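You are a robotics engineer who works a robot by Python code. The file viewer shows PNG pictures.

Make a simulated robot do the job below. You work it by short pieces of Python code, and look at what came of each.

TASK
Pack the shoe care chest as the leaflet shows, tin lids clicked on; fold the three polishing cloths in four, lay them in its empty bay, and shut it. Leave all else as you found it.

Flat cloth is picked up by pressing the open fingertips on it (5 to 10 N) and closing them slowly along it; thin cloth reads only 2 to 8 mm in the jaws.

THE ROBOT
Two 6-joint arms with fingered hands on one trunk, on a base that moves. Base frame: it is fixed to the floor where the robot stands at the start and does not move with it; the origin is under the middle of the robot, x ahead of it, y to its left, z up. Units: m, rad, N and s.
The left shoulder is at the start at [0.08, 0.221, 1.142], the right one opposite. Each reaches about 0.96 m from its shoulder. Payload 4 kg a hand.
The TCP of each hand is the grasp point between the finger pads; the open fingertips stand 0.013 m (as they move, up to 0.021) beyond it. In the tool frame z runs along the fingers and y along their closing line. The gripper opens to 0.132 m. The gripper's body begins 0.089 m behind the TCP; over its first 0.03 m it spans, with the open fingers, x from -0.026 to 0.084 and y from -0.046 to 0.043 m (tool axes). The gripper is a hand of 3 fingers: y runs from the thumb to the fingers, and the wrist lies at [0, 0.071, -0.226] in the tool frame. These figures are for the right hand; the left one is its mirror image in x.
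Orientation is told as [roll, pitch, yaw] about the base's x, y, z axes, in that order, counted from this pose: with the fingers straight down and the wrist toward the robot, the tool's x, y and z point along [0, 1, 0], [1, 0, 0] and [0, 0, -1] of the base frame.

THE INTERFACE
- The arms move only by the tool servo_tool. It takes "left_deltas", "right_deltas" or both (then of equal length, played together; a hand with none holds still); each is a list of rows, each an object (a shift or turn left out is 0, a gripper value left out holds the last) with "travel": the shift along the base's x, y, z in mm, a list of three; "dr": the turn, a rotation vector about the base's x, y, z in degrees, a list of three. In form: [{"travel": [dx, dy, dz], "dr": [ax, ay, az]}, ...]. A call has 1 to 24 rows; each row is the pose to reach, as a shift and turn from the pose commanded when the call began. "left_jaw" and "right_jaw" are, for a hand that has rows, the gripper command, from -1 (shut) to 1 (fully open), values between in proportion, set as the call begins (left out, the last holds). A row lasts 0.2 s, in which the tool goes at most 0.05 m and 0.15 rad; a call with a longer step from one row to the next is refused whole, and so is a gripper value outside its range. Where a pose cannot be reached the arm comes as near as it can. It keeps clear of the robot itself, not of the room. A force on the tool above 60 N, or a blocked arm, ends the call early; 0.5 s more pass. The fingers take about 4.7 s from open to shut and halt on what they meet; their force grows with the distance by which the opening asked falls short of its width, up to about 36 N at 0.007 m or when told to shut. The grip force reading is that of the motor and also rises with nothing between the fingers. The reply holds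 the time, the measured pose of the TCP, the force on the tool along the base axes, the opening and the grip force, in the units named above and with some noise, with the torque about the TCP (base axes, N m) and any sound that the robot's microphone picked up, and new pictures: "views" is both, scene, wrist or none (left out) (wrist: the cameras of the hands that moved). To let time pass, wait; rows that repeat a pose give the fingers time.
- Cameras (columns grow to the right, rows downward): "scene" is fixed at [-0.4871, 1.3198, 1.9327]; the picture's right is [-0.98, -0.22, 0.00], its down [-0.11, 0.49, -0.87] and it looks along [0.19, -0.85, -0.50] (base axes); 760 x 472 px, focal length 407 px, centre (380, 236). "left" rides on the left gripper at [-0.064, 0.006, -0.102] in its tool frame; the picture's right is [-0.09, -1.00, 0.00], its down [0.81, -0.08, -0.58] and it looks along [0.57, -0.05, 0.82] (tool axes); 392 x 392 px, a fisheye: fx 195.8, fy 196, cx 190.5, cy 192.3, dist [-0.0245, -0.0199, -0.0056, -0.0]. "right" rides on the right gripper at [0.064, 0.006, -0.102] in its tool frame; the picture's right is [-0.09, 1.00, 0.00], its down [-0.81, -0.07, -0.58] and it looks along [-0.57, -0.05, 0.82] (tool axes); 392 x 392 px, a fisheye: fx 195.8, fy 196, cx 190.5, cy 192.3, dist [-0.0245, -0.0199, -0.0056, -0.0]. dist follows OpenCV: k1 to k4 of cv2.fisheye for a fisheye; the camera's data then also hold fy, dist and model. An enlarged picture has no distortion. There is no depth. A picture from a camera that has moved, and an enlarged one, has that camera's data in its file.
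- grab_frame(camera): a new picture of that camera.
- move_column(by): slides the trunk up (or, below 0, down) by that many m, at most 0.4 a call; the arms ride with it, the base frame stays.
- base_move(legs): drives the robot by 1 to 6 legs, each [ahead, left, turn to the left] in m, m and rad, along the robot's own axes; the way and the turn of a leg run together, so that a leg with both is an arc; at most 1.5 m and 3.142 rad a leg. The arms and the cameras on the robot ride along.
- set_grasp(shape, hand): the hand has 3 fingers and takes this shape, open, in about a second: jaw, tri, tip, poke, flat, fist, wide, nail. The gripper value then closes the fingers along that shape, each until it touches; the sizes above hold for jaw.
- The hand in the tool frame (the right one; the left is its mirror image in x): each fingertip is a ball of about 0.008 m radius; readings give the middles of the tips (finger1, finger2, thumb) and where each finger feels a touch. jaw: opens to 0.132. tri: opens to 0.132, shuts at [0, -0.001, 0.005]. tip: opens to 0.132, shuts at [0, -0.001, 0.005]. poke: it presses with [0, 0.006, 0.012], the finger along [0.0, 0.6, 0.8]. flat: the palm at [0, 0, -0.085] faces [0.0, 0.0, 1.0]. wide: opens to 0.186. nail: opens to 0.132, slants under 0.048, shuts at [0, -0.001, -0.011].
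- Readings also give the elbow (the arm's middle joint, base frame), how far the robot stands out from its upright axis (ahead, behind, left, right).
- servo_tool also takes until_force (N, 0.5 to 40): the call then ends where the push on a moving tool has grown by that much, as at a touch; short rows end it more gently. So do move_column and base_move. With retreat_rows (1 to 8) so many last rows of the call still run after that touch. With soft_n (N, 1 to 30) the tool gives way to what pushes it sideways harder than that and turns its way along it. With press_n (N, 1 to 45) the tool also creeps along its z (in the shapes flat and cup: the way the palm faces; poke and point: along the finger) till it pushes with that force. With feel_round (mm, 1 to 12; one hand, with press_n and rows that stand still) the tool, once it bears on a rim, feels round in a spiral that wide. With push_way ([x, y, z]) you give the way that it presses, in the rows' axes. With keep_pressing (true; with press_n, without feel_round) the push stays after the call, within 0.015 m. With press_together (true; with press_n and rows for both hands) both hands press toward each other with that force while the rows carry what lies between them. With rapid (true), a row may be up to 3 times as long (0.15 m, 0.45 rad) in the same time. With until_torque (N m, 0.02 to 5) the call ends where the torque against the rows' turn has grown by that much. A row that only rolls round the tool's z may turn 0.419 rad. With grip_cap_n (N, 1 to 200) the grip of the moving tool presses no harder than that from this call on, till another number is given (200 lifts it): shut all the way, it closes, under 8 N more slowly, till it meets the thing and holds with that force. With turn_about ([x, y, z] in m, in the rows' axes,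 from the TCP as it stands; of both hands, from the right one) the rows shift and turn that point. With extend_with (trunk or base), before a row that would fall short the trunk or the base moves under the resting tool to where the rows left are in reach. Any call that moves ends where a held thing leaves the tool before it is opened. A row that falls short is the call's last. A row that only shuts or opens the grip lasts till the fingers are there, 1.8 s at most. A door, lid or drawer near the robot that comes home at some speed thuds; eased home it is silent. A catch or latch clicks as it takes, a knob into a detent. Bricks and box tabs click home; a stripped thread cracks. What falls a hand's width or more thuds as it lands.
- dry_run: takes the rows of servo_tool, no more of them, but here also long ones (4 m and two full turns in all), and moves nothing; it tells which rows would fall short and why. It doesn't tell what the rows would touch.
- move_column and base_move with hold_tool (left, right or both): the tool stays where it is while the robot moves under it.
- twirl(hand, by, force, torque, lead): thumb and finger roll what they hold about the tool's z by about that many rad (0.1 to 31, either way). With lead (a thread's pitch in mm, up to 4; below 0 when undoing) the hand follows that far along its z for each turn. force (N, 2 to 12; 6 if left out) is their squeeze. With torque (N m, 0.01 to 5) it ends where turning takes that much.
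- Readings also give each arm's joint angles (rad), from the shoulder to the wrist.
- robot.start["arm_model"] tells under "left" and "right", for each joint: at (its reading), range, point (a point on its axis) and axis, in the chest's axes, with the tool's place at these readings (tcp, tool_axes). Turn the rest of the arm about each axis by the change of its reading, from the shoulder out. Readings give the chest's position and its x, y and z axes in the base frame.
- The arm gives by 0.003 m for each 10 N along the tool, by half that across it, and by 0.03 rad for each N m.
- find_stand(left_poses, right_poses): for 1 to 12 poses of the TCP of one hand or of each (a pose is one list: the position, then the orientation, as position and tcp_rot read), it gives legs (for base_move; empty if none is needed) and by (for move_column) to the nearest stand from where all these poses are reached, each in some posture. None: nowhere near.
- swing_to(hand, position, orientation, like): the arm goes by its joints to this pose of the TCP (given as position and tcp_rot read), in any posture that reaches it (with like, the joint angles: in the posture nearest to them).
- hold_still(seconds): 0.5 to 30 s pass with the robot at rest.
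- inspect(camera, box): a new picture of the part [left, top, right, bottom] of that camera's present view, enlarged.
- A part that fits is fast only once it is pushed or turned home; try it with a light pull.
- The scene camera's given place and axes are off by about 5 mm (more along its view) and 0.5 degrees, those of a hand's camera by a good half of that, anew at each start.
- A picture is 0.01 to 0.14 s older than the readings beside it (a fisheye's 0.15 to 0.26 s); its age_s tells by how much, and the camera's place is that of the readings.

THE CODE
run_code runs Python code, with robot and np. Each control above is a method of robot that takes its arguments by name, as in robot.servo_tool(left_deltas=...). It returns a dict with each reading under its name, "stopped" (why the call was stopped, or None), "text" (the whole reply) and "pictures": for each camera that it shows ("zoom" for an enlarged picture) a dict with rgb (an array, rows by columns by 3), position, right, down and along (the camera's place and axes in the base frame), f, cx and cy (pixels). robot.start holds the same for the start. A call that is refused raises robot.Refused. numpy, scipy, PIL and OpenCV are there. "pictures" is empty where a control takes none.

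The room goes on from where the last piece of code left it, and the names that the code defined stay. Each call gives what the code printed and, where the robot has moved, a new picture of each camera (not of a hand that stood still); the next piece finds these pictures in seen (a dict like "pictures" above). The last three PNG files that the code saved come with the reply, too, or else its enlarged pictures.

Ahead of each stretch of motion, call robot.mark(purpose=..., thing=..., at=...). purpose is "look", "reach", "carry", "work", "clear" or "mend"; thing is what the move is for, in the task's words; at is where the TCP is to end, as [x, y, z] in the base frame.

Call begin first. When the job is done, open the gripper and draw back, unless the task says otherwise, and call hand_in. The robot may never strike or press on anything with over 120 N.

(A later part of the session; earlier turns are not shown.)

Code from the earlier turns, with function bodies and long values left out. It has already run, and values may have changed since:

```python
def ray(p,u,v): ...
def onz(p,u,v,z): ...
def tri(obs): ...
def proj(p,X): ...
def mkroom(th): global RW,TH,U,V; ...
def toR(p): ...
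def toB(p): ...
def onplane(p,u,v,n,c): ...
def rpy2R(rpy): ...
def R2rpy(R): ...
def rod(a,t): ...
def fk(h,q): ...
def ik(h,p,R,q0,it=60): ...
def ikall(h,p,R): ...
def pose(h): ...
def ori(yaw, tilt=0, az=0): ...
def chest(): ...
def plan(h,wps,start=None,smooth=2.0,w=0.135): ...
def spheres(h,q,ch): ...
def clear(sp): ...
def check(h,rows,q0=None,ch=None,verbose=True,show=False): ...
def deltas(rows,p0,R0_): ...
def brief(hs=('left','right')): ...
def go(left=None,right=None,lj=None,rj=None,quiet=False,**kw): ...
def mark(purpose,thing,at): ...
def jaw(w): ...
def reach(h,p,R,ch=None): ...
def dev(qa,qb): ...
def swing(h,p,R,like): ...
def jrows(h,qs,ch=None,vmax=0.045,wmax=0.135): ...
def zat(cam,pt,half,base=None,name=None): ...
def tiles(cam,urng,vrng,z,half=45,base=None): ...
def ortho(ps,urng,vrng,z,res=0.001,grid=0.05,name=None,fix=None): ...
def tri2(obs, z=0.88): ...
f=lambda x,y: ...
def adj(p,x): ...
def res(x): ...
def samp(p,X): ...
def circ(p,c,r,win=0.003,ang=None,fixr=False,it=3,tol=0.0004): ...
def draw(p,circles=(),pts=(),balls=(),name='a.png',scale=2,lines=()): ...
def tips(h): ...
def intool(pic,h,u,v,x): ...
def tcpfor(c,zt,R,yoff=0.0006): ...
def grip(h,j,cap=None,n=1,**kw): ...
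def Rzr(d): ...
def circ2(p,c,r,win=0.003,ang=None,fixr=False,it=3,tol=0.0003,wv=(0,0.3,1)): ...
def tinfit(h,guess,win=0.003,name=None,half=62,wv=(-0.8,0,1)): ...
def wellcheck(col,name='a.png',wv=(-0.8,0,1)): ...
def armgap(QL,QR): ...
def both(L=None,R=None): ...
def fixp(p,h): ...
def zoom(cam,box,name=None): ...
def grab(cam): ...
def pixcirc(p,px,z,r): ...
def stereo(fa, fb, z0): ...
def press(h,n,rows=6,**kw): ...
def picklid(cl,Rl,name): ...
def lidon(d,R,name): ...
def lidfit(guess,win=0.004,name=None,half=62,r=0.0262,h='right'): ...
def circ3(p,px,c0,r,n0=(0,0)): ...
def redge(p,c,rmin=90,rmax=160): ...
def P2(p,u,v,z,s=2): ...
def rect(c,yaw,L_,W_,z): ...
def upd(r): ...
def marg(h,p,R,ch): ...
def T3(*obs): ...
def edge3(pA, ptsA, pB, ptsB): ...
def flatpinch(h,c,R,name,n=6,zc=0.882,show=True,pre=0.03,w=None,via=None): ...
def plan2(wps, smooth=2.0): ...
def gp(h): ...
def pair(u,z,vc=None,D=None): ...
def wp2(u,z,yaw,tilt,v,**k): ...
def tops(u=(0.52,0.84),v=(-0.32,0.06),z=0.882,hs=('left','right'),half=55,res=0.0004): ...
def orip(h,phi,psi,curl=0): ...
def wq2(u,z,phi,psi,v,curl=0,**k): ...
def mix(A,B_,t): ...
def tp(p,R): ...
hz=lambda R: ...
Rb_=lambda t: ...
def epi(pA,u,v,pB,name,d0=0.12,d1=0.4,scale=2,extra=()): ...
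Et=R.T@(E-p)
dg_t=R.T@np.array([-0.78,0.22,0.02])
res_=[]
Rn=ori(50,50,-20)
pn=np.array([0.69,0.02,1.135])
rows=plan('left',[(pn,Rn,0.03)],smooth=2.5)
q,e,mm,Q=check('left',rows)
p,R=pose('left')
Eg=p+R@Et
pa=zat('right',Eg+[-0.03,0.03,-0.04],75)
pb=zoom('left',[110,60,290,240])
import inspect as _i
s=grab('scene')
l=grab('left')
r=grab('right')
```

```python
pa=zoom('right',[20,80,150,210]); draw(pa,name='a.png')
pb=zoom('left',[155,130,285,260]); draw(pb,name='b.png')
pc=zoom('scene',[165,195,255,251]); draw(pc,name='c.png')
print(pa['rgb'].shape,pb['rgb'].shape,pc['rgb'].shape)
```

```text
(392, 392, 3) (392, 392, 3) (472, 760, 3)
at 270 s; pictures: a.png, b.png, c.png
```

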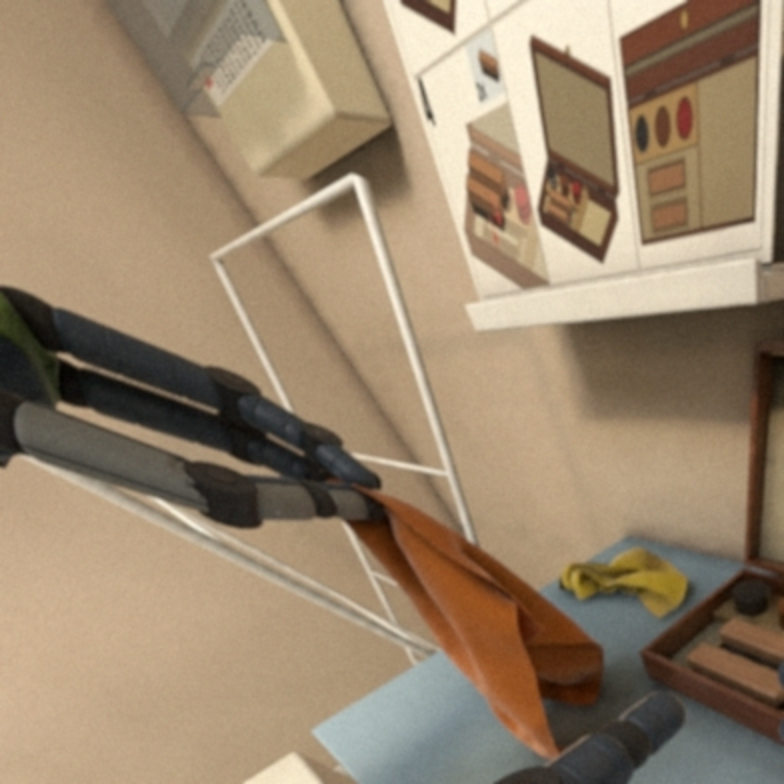

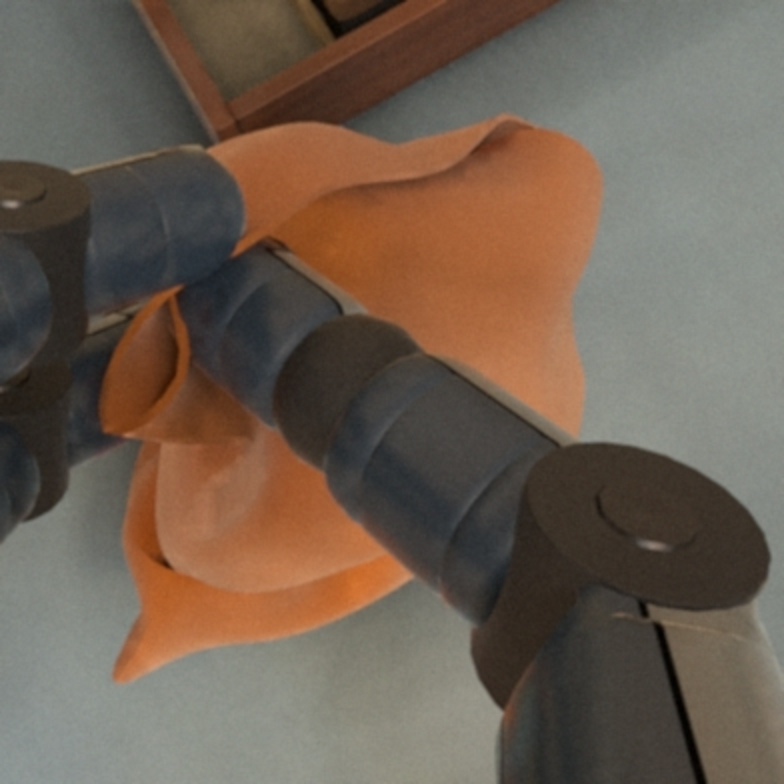

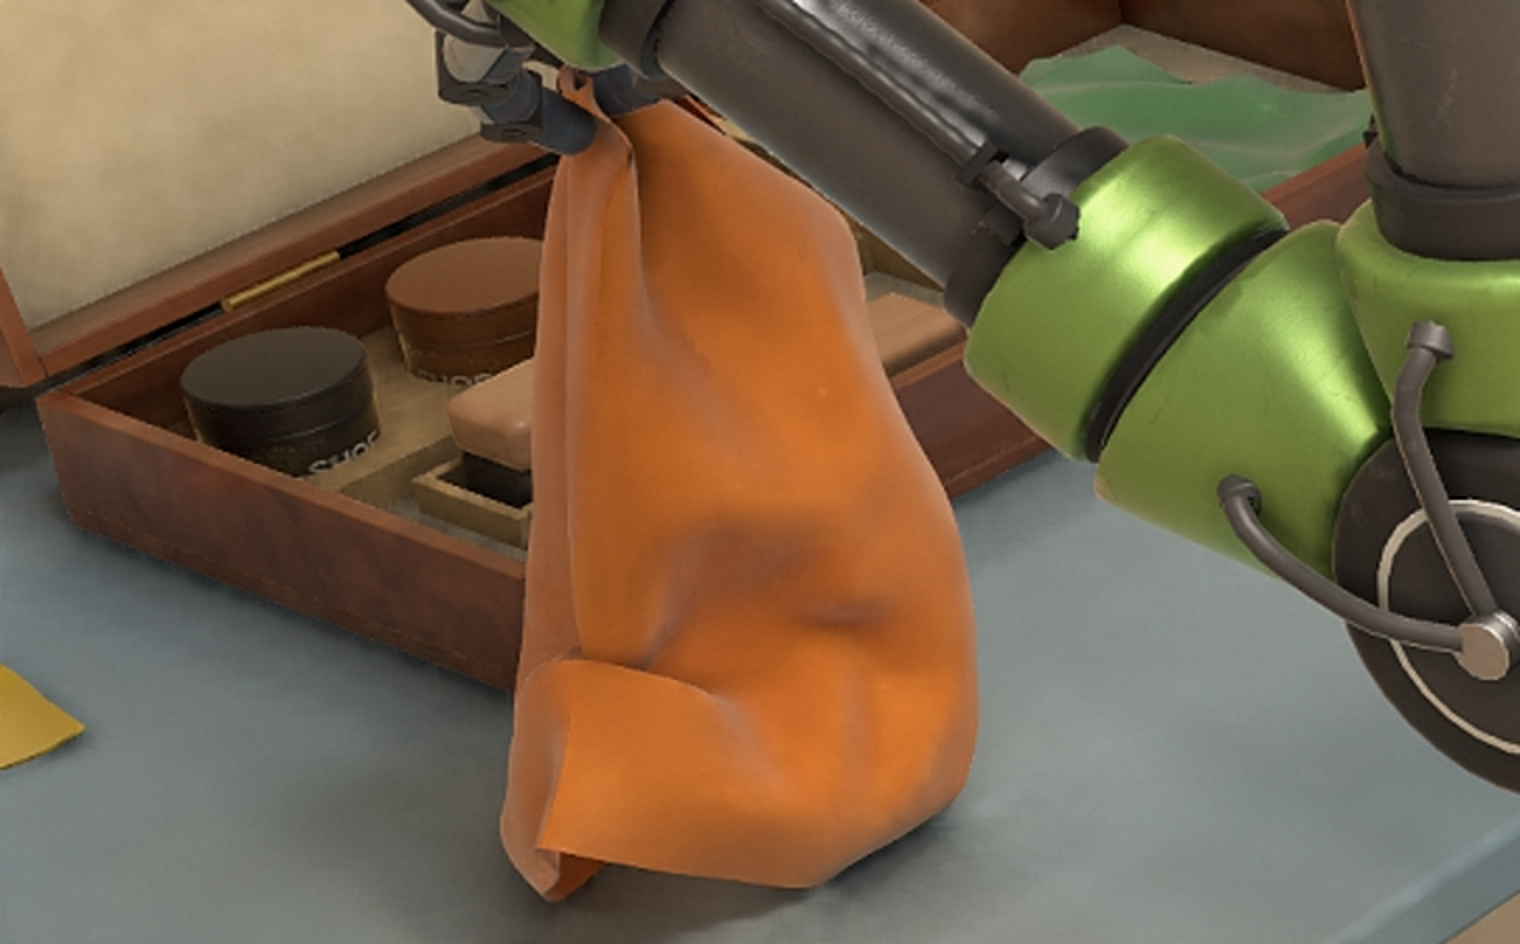

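```python
pa=zoom('right',[45,115,125,195]); draw(pa,name='a.png',scale=3)
pa2=zoom('right',[65,150,120,205]); draw(pa2,name='b.png',scale=2)
print(T3((pb,118/2,680/2),(pc,540/2,850/2)))
print(T3((pb,118/2,680/2),(pc,550/2,895/2)))
```

```text
(array([0.6808, 0.1022, 0.9367]), [0.0009, 0.0009])
(array([0.6809, 0.1045, 0.9234]), [0.0007, 0.0007])
at 270 s; pictures: a.png, b.png
```

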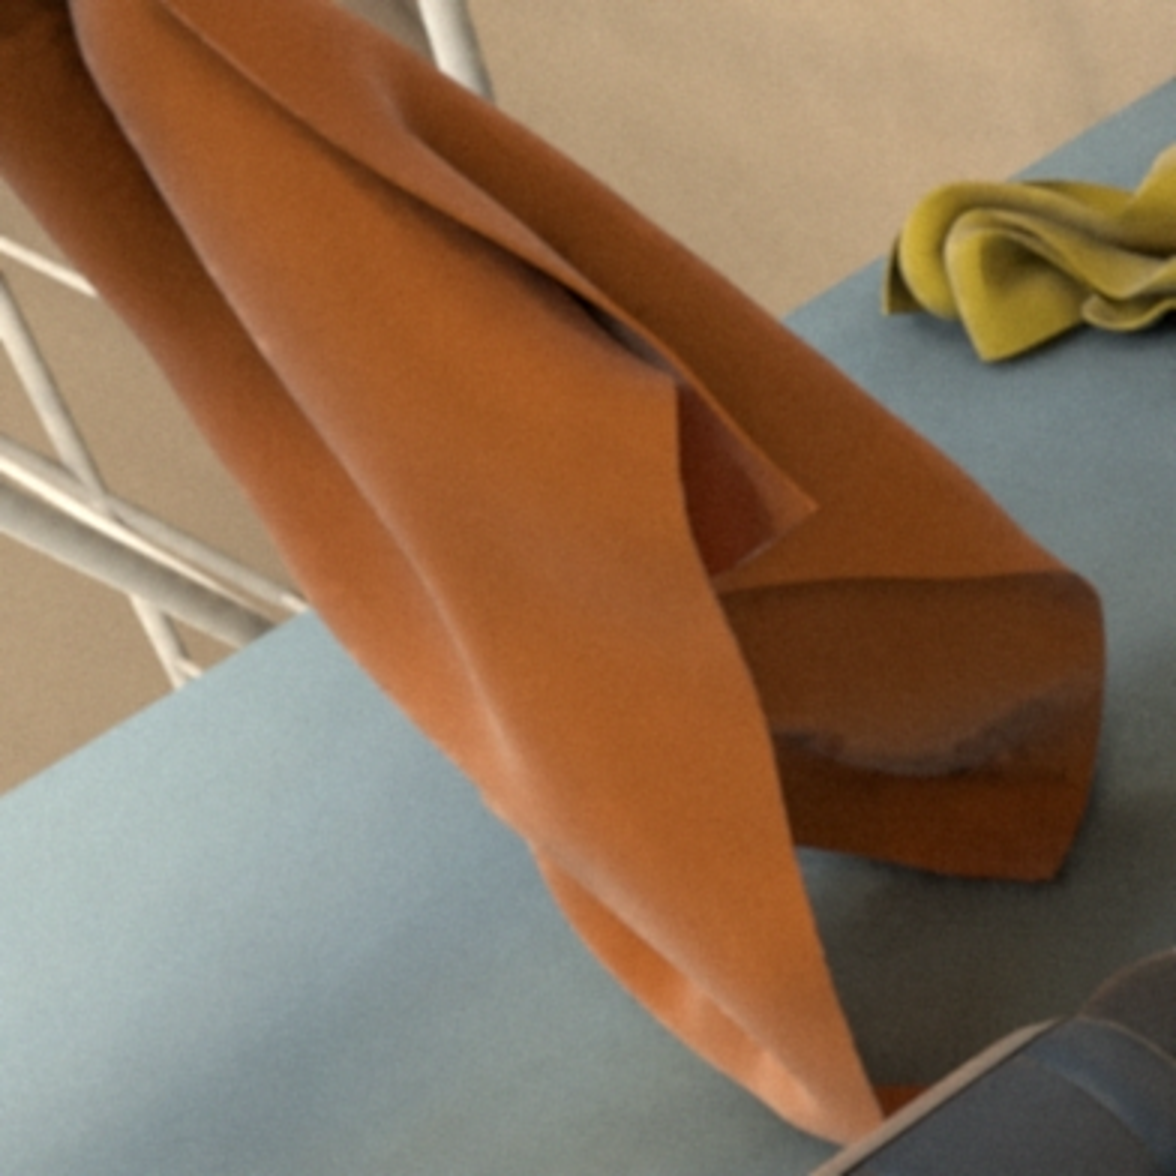

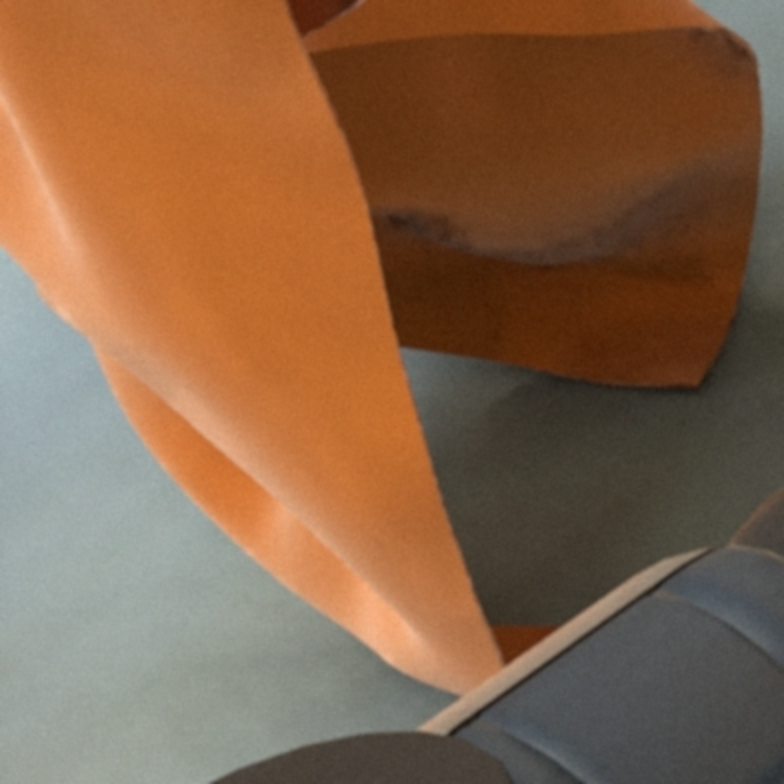

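```python
print('E',T3((pa,815/3,508/3),(pb,525/2,122/2)))
def epi(p,u,v,q,name,ds=np.arange(0.15,0.6,0.02),scale=2):
    o=toR(p['position']);d=toR(p['position']+ray(p,u,v))-o if True else None
    d/=np.linalg.norm(d)
    pts=[o+d*t for t in ds]
    draw(q,pts=pts,name=name,scale=scale)
    for t,x in zip(ds,pts): print(round(t,2),x.round(3),(proj(q,toB(x))[0]*scale).round())
```

```text
E (array([ 0.723 , -0.0564,  1.0451]), [0.0016, 0.0016])
at 270 s; pictures: none, as the robot has not moved
```

```python
pa3=zat('right',(0.72,-0.05,1.05),18,name=None); draw(pa3,name='a.png',pts=[(0.723,-0.0564,1.0451)])
pb3=zat('left',(0.72,-0.04,1.06),30,name=None); draw(pb3,name='b.png',pts=[(0.723,-0.0564,1.0451)])
pc3=zat('scene',(0.72,-0.04,1.06),20,name=None); draw(pc3,name='c.png',pts=[(0.723,-0.0564,1.0451)])
```

```text
at 270 s; pictures: a.png, b.png, c.png
```

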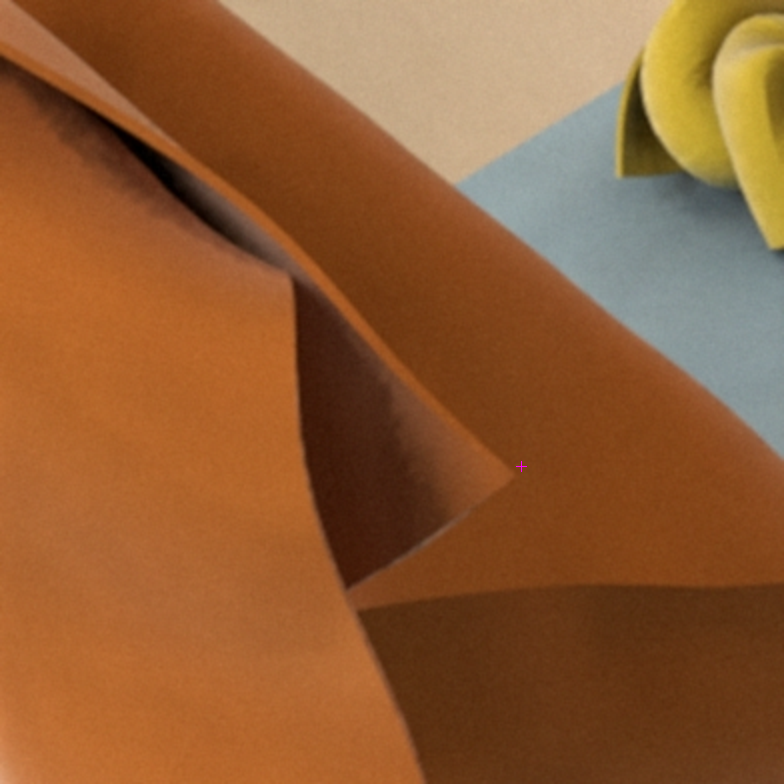

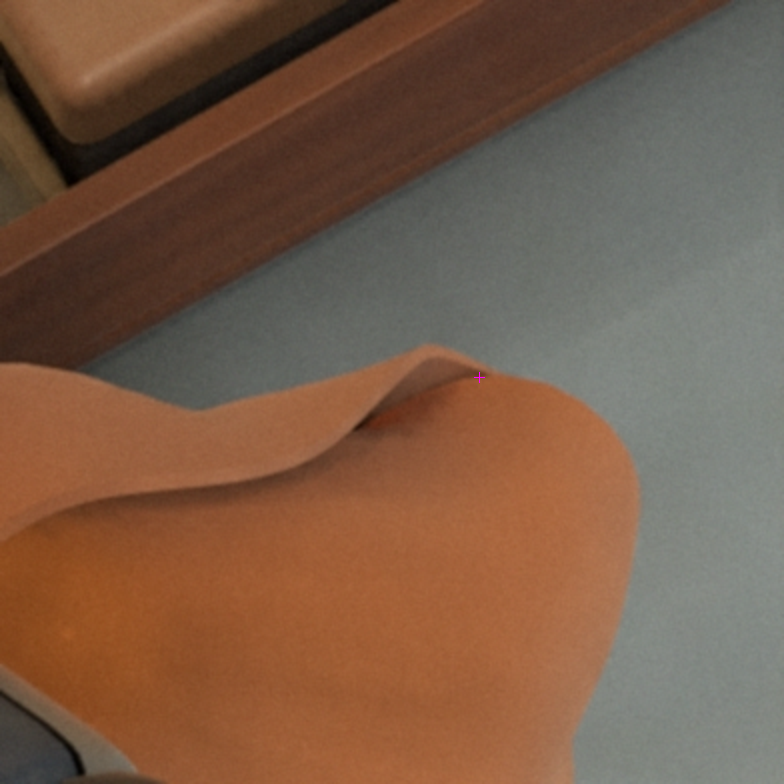

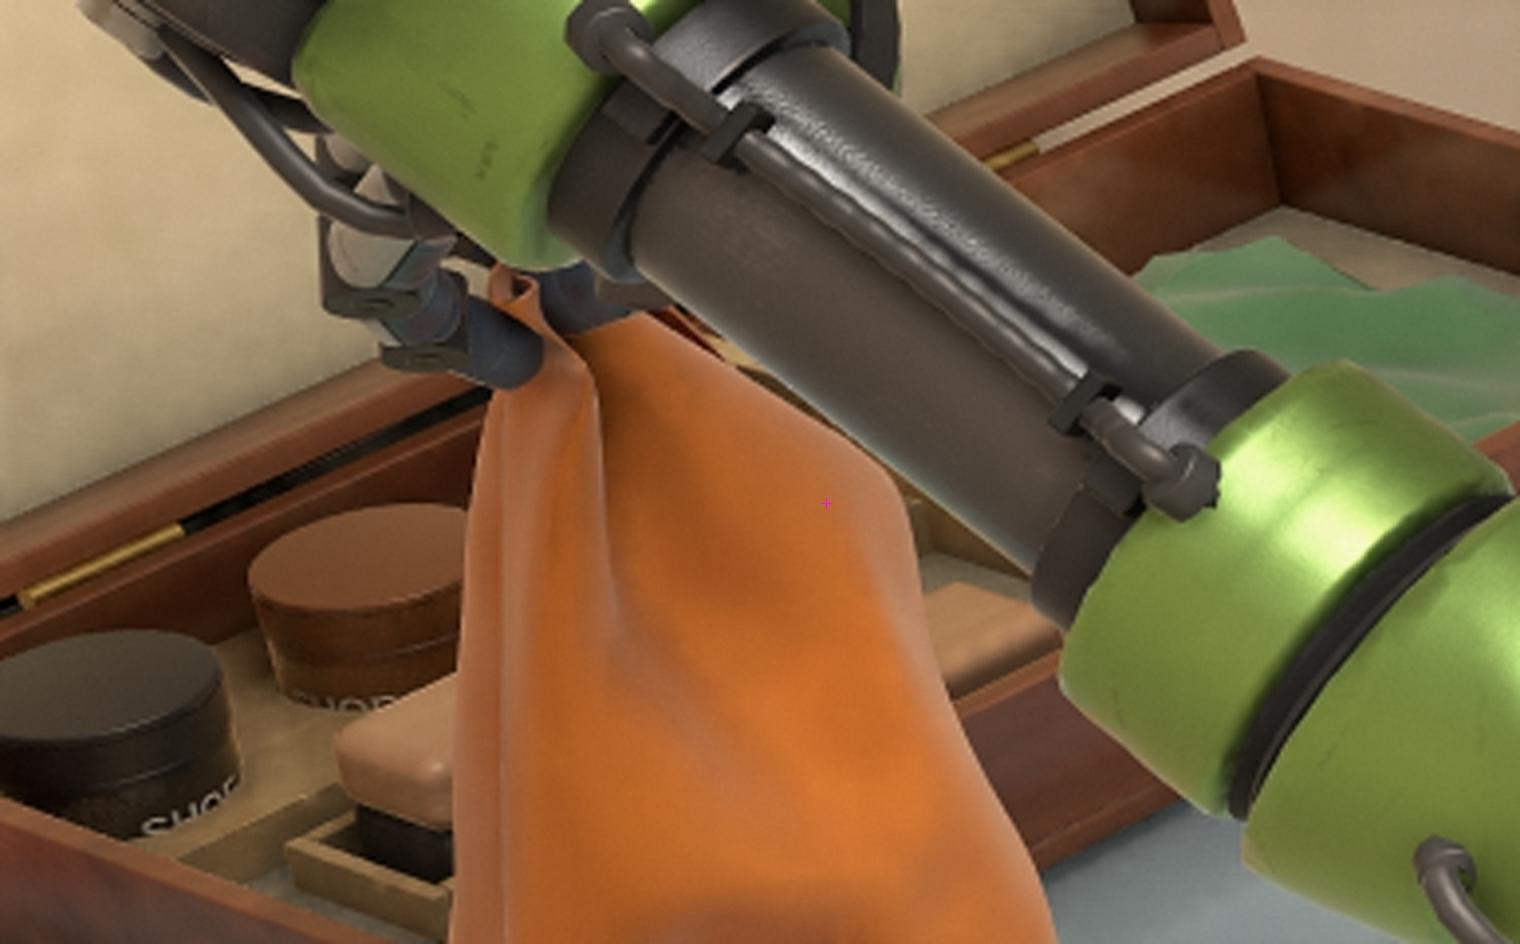

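```python
def epi(p,u,v,q,name=None,ds=np.arange(0.2,0.5,0.02),scale=2):
    o,d=ray(p,u,v);pts=[toR(o+d*t) for t in ds]
    if name:draw(q,pts=pts,name=name,scale=scale)
    for t,x in zip(ds,pts): print(round(t,2),x.round(3),(proj(q,toB(x))[0]*scale).round())
epi(pa3,513/2,476/2,pb3,'b.png',ds=np.arange(0.26,0.42,0.01))
eb=np.array([(0,535),(60,503),(130,492),(220,485),(290,470),(340,440),(380,400),(425,352),(450,352),(490,375)])/2
ea=np.array([(0,55),(90,105),(180,158),(240,205),(290,262),(350,322),(400,372),(460,430),(513,476)])/2
print(edge3(pa3,ea,pb3,eb).round(4))
print(edge3(pb3,eb,pa3,ea).round(4))
```

```text
0.26 [ 0.701 -0.108  1.074] [1238.   65.]
0.27 [ 0.705 -0.1    1.07 ] [1099.  125.]
0.28 [ 0.708 -0.092  1.065] [968. 182.]
0.29 [ 0.711 -0.084  1.06 ] [846. 235.]
0.3 [ 0.714 -0.075  1.056] [730. 284.]
0.31 [ 0.717 -0.067  1.051] [621. 331.]
0.32 [ 0.721 -0.059  1.046] [518. 376.]
0.33 [ 0.724 -0.051  1.042] [421. 418.]
0.34 [ 0.727 -0.043  1.037] [328. 458.]
0.35 [ 0.73  -0.034  1.032] [241. 496.]
0.36 [ 0.733 -0.026  1.027] [157. 532.]
0.37 [ 0.737 -0.018  1.023] [ 78. 566.]
0.38 [ 0.74  -0.01   1.018] [  3. 598.]
0.39 [ 0.743 -0.001  1.013] [-70. 630.]
0.4 [0.746 0.007 1.009] [-138.  659.]
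0.41 [0.75  0.015 1.004] [-204.  688.]
[[ 0.717  -0.0145  1.0827  0.    ]
 [ 0.7234 -0.0084  1.0729  0.    ]
 [ 0.7267 -0.0112  1.0658  0.0004]
 [ 0.729  -0.0125  1.0598  0.0002]
 [ 0.7277 -0.0199  1.0561  0.    ]
 [ 0.7277 -0.0252  1.0504  0.    ]
 [ 0.7277 -0.0296  1.0456  0.    ]
 [ 0.7273 -0.0362  1.0406  0.    ]
 [ 0.7287 -0.039   1.0349  0.0002]]
[[ 0.7229 -0.0058  1.0743  0.    ]
 [ 0.723  -0.0117  1.0732  0.    ]
 [ 0.7275 -0.0205  1.0561  0.    ]
 [ 0.7275 -0.0302  1.0453  0.    ]
 [ 0.7271 -0.038   1.0398  0.    ]
 [ 0.7243 -0.0415  1.0472  0.    ]
 [ 0.721  -0.0429  1.0596  0.    ]
 [ 0.712  -0.0391  1.0869  0.    ]
 [ 0.7092 -0.0389  1.0917  0.    ]
 [ 0.7195 -0.0541  1.0542  0.    ]]
at 270 s; pictures: b.png
```

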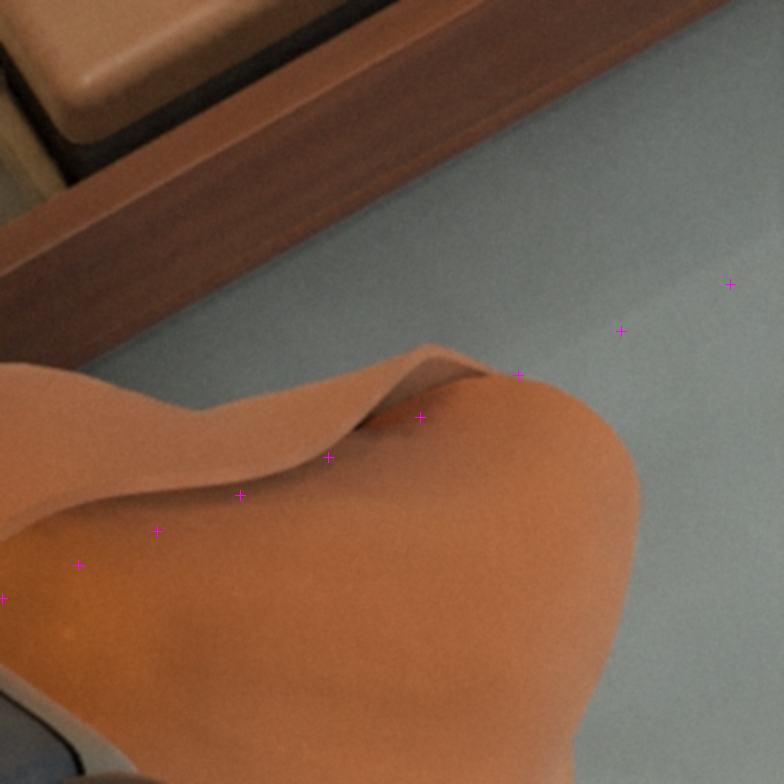

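```python
ea2=np.array([(680,385),(682,470),(695,550),(715,590),(755,690),(775,770),(800,870),(830,970),(860,1050),(885,1115)])/3
eb2=np.array([(470,150),(530,128),(560,133),(590,155),(603,185),(595,235),(573,295),(575,340),(585,385),(580,440)])/2
print(edge3(pa,ea2,pb,eb2).round(4))
ec2=np.array([(820,200),(855,235),(865,310),(895,400),(940,490),(970,590),(978,700),(972,770),(950,810),(810,885)])/2
print(edge3(pa,ea2,pc,ec2).round(4))
print('F?',T3((pa,1055/3,878/3),(pc,550/2,900/2)))
epi(pa,1055/3,878/3,pc,'c.png',ds=np.arange(0.36,0.60,0.02))
```

```text
[[ 0.7198 -0.0393  1.0623  0.0005]
 [ 0.7071 -0.0568  1.0607  0.    ]
 [ 0.7014 -0.0579  1.0504  0.    ]
 [ 0.7004 -0.0579  1.0437  0.    ]
 [ 0.697  -0.0559  1.0253  0.0001]
 [ 0.6926 -0.0527  1.0096  0.    ]
 [ 0.6858 -0.0524  0.991   0.0001]
 [ 0.6787 -0.0531  0.9709  0.0001]
 [ 0.6736 -0.0522  0.9514  0.    ]
 [ 0.6702 -0.0529  0.9355  0.0012]]
[[ 0.7121 -0.0541  1.0648  0.0053]
 [ 0.7078 -0.0549  1.0597  0.    ]
 [ 0.7015 -0.0577  1.0503  0.    ]
 [ 0.7008 -0.0568  1.0431  0.    ]
 [ 0.6977 -0.0533  1.0237  0.0001]
 [ 0.6929 -0.0515  1.0087  0.    ]
 [ 0.686  -0.0507  0.9896  0.0001]
 [ 0.6791 -0.0502  0.9684  0.0001]
 [ 0.6743 -0.0482  0.9476  0.0001]
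 [ 0.671  -0.0421  0.925   0.    ]]
F? (array([0.7636, 0.0457, 0.8639]), [0.0014, 0.0014])
0.36 [ 0.719 -0.066  0.964] [892. 473.]
0.38 [ 0.724 -0.052  0.951] [850. 528.]
0.4 [ 0.73  -0.038  0.938] [808. 582.]
0.42 [ 0.736 -0.024  0.925] [765. 637.]
0.44 [ 0.741 -0.009  0.913] [723. 693.]
0.46 [0.747 0.005 0.9  ] [680. 748.]
0.48 [0.752 0.019 0.887] [637. 803.]
0.5 [0.758 0.033 0.874] [595. 859.]
0.52 [0.764 0.047 0.861] [552. 914.]
0.54 [0.769 0.062 0.848] [509. 970.]
0.56 [0.775 0.076 0.835] [ 466. 1026.]
0.58 [0.78  0.09  0.822] [ 422. 1082.]
at 270 s; pictures: c.png
```

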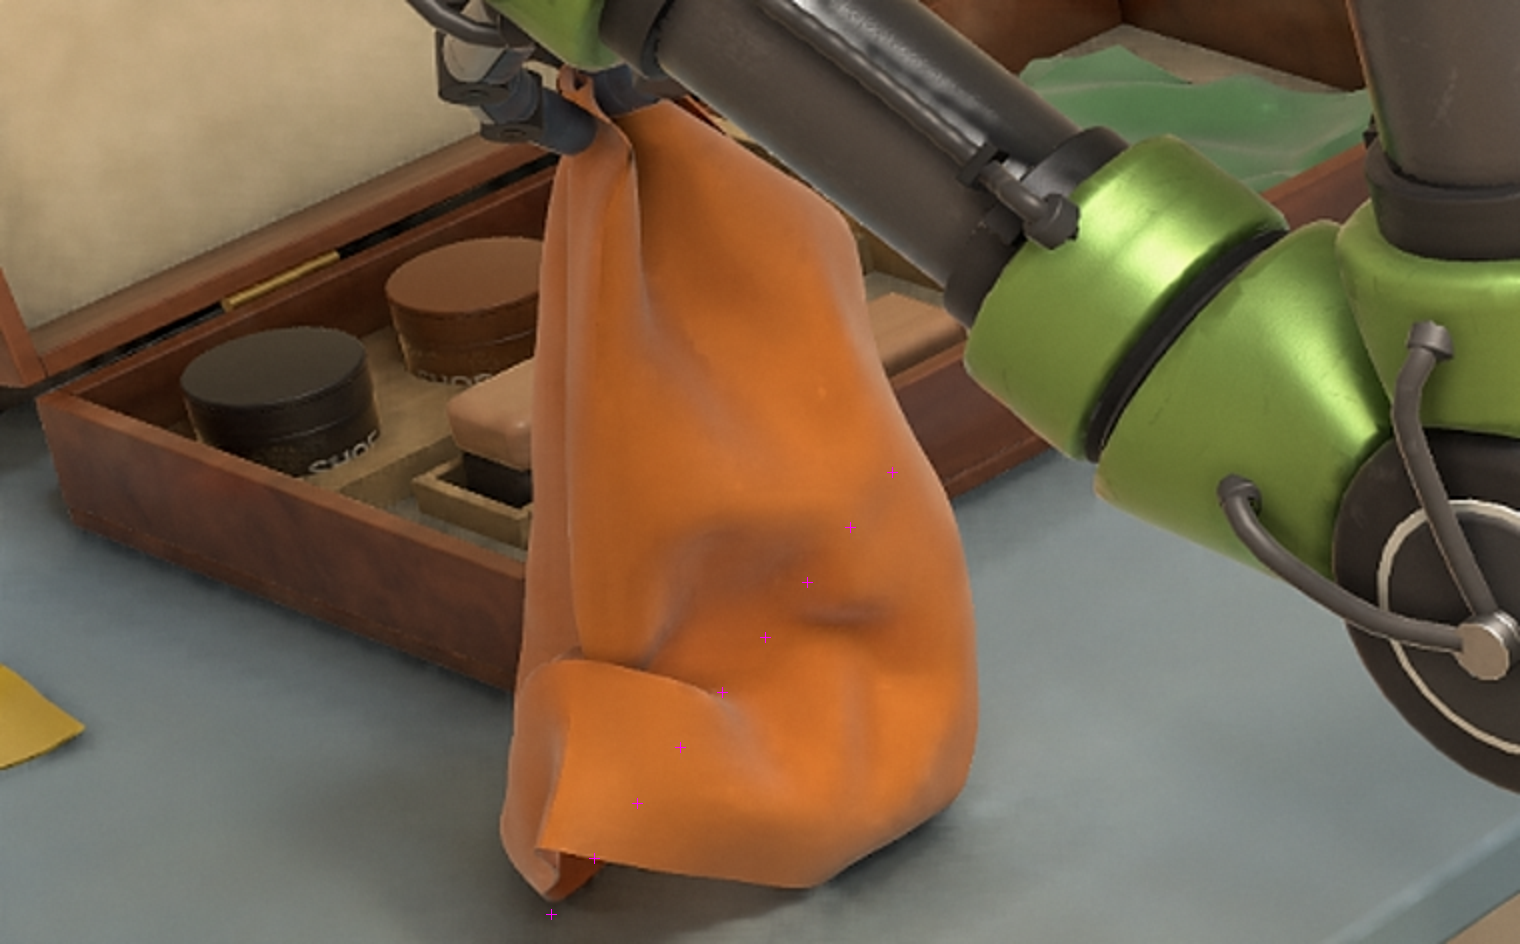

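```python
E=T3((pa3,513/2,476/2),(pb3,505/2,381/2))[0];print(E)
def dirR(p,u,v):
    o,d=ray(p,u,v);return toR(o+d)-toR(o)
def nrm(x):x=np.array(x,float);return x/np.linalg.norm(x)
d0=dirR(pa3,513/2,476/2);n1=nrm(np.cross(d0,dirR(pa3,400/2,372/2)));n2=nrm(np.cross(d0,dirR(pa3,400/2,555/2)))
e1=nrm([-0.01,0.018,0.041]);print('e1 off plane',e1@n1);e1=nrm(e1-(e1@n1)*n1)
e2=nrm(np.cross(e1,n2));print(e1,e2,d0)
if e2@(dirR(pa3,400/2,555/2)-d0)<0:e2=-e2
print('e2',e2,'normal',np.cross(e1,e2),'diag',nrm(e1+e2))
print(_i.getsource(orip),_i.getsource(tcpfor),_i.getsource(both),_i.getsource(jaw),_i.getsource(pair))
```

```text
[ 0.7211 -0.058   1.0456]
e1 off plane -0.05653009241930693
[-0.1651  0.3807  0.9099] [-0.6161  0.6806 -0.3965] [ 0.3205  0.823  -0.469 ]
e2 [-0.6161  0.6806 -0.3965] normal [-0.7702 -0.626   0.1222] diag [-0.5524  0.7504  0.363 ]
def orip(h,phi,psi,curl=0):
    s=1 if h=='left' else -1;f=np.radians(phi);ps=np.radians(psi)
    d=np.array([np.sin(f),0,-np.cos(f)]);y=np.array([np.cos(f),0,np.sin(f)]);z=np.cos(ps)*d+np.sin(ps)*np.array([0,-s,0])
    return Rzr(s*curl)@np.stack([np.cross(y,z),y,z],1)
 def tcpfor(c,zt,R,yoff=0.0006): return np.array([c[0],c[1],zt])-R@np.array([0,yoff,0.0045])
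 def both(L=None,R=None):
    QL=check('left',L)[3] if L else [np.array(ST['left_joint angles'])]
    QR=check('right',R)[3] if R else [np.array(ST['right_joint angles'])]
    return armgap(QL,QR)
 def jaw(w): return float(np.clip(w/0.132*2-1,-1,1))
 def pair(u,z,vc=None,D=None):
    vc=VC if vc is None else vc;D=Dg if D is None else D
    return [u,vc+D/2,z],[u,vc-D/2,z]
at 270 s; pictures: none, as the robot has not moved
```

```python
print([toR(onz(pc,x/2,y/2,0.881)).round(3) for x,y in [(810,885),(950,810),(550,900)]] if True else '')
pl,Rl=pose('left')
L=plan('left',[(pl+[0,0.0,0.075],Rl,0.03)])
Rr=ori(-40,72,50)
Rw=plan('right',[((0.66,-0.19,1.01),Rr,0.035)])
print(Rr.round(2));print(both(L,Rw))
```

```text
[array([0.681, 0.022, 0.881]), array([ 0.677, -0.027,  0.881]), array([0.741, 0.063, 0.881])]
[[ 0.2   0.77  0.61]
 [ 0.24 -0.64  0.73]
 [ 0.95  0.   -0.31]]
left rows 5 ikerr 0.0096 margin 0.00 (5, 3) dq 0.08 qend [ 0.16 -0.07  0.    2.51  0.98 -2.01  1.07] [('wrist-rack2', 0.172, 0), ('wrist-rack3', 0.173, 0), ('fore-rack2', 0.198, 1)]
right rows 6 ikerr 0.0000 margin 0.22 (5, 1) dq 0.08 qend [ 0.2  -0.27  0.    1.77  1.31 -1.77  0.09] [('wrist-table', 0.124, 5), ('hand-table', 0.124, 5), ('fore-table', 0.161, 5)]
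arm gap 0.235 ('fing', 'fing', 1)
0.23497025717998687
at 270 s; pictures: none, as the robot has not moved
```

```python
L=plan('left',[((0.705,0.025,1.21),ori(50,56,-20),0.03)])
Rw=plan('right',[((0.66,-0.19,1.03),ori(-40,72,50),0.035)])
L+=L[-1:];print(both(L,Rw))
mark('carry','orange polishing cloth',(0.705,0.025,1.21))
r=go(L,Rw)
pa=zoom('right',[50,70,210,230]); draw(pa,name='a.png',scale=3)
pb=zoom('left',[155,130,285,260]); draw(pb,name='b.png')
pc=zat('scene',(0.70,0.02,1.05),32); draw(pc,name='c.png')
```

```text
left rows 6 ikerr 0.0000 margin 0.07 (5, 4) dq 0.04 qend [ 0.2  -0.1   0.    2.48  0.99 -1.93  0.93] [('wrist-rack2', 0.168, 2), ('wrist-rack3', 0.168, 2), ('fore-rack2', 0.19, 3)]
right rows 5 ikerr 0.0000 margin 0.22 (5, 2) dq 0.08 qend [ 0.2  -0.28  0.    1.84  1.32 -1.79  0.14] [('wrist-table', 0.143, 4), ('hand-table', 0.144, 4), ('fore-table', 0.178, 4)]
arm gap 0.229 ('fing', 'fing', 2)
0.2293070282195514
["left joints allow a turn about the tool's z of: [0.0, -1.92]", "right joints allow a turn about the tool's z of: [2.793, -3.142]"]
left p [0.7046 0.0245 1.2098] z [ 0.78  -0.282 -0.559] yaw 58.5 F [ 0.5  0.8 -1.6] w 0.0 g 25.9 q [ 0.2  -0.11  0.    2.49  0.99 -1.93  0.93]
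right p [ 0.6599 -0.1899  1.0299] z [ 0.609  0.728 -0.315] yaw -40.0 F [-5.3 -1.4 -0.1] w 0.0346 g 0.1 q [ 0.2  -0.28  0.    1.85  1.32 -1.78  0.15]
at 274 s; pictures: scene, right, left, a.png, b.png, c.png
```

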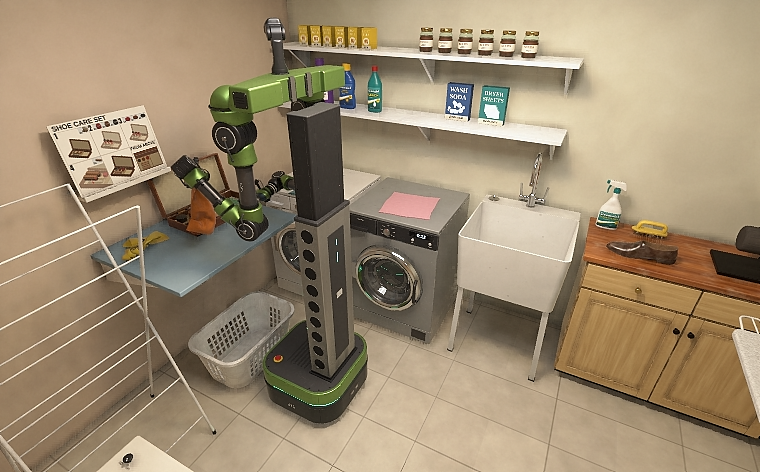

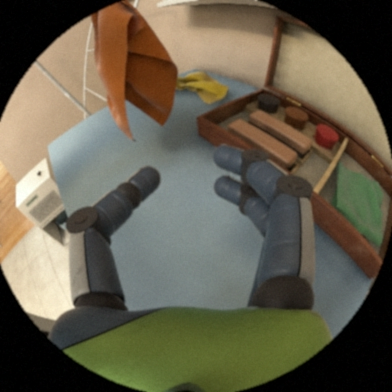

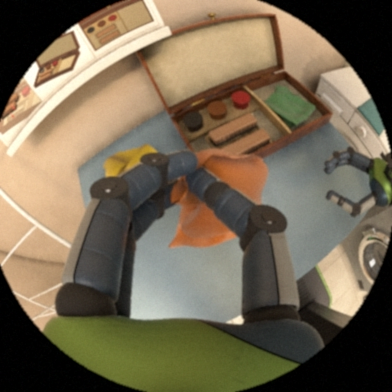

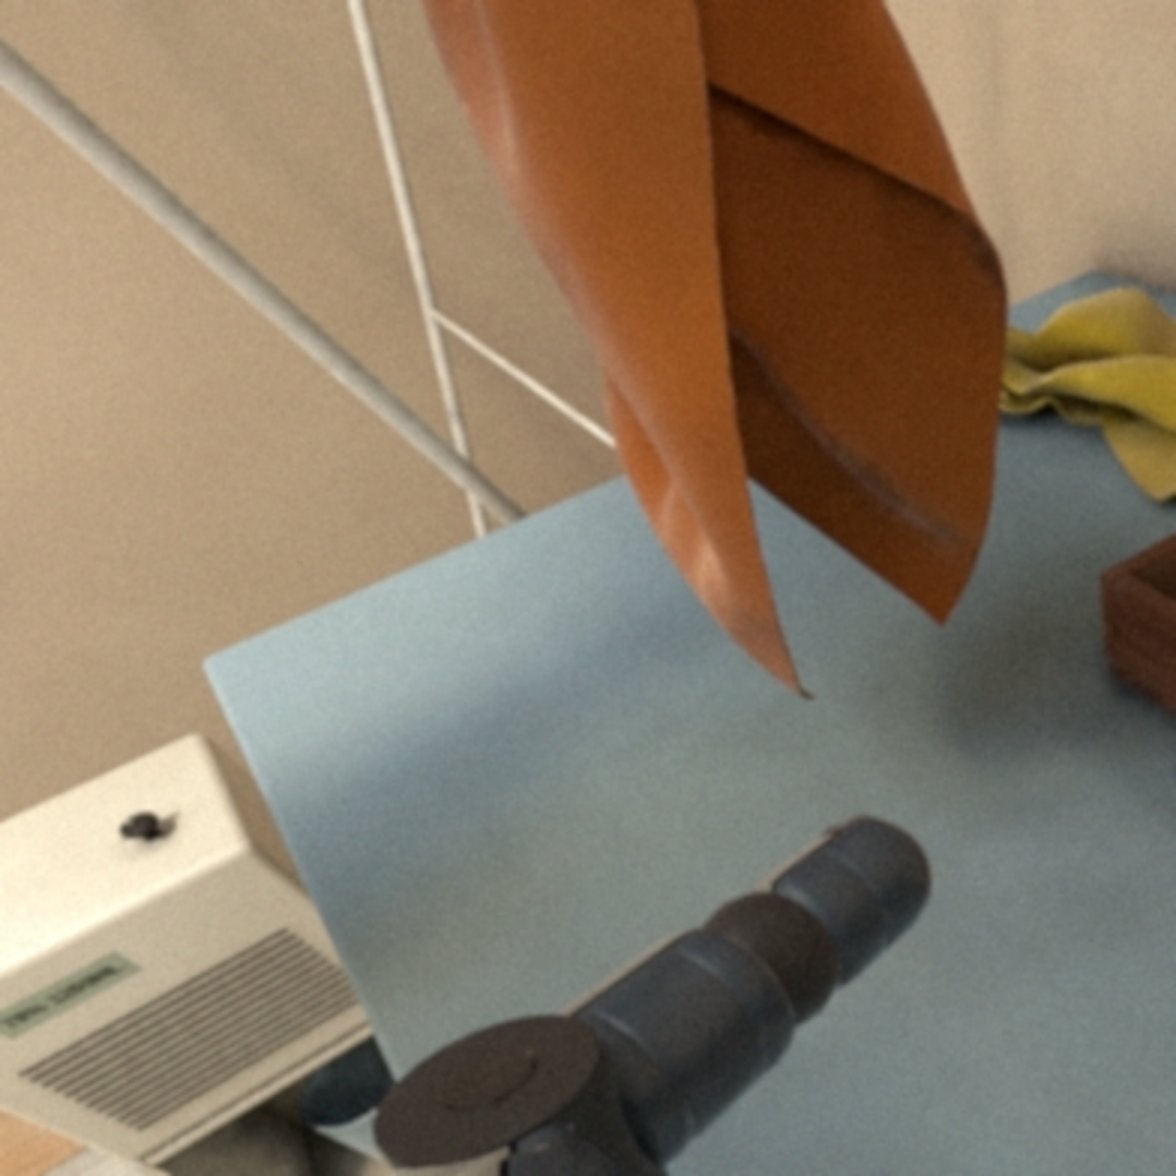

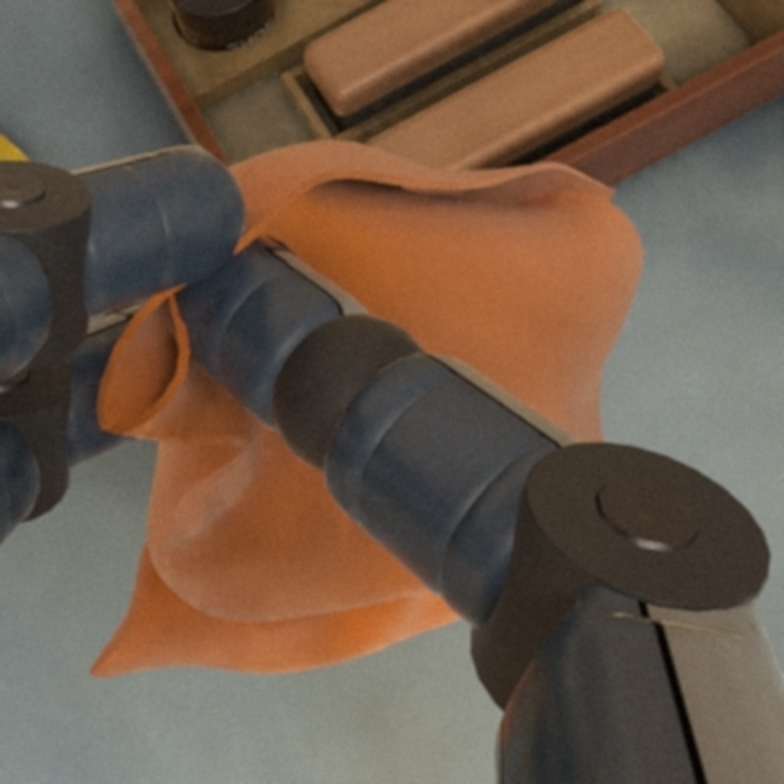

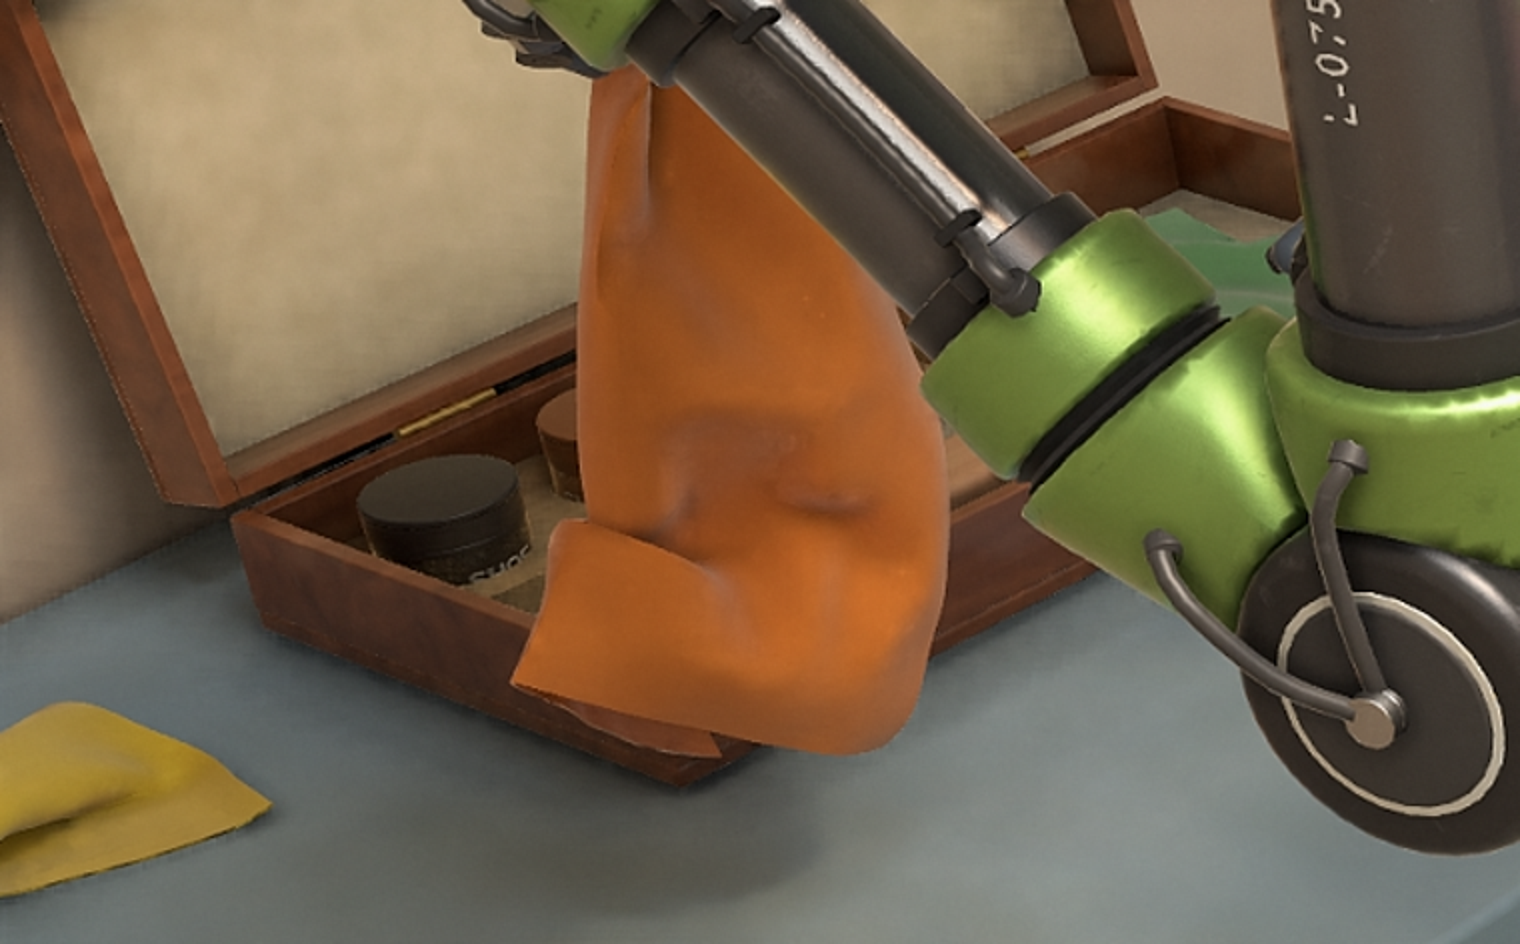

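```python
K=T3((pa,945/3,625/3),(pc,720/2,755/2));print('K',K)
print('G',T3((pb,90/2,674/2),(pc,510/2,683/2)))
print(edge3(pc,np.array([(720,755),(690,755),(650,747),(610,733),(580,712)])/2,pa,np.array([(945,625),(900,590),(850,553),(800,515),(750,478),(700,440)])/3).round(4))
epi(pa,812/3,697/3,pc,'c.png',ds=np.arange(0.18,0.40,0.02))
pa2=zoom('right',[80,0,200,150]); draw(pa2,name='a.png',scale=3)
```

```text
K (array([0.7659, 0.0127, 0.9255]), [0.001, 0.001])
G (array([0.7214, 0.107 , 1.0109]), [0.0016, 0.0016])
[[0.7659 0.0127 0.9255 0.001 ]
 [0.7642 0.0241 0.9309 0.    ]
 [0.7541 0.0447 0.9472 0.0001]
 [0.7418 0.0658 0.9666 0.    ]
 [0.7289 0.083  0.9866 0.    ]]
0.18 [ 0.662 -0.117  1.024] [1182.  399.]
0.2 [ 0.668 -0.101  1.012] [1142.  445.]
0.22 [ 0.673 -0.086  1.001] [1102.  491.]
0.24 [ 0.678 -0.07   0.989] [1062.  537.]
0.26 [ 0.684 -0.055  0.978] [1021.  584.]
0.28 [ 0.689 -0.039  0.966] [980. 631.]
0.3 [ 0.694 -0.024  0.955] [939. 677.]
0.32 [ 0.7   -0.008  0.943] [898. 725.]
0.34 [0.705 0.007 0.932] [857. 772.]
0.36 [0.71  0.023 0.921] [816. 819.]
0.38 [0.716 0.038 0.909] [774. 867.]
0.4 [0.721 0.054 0.898] [733. 915.]
at 274 s; pictures: c.png, a.png
```

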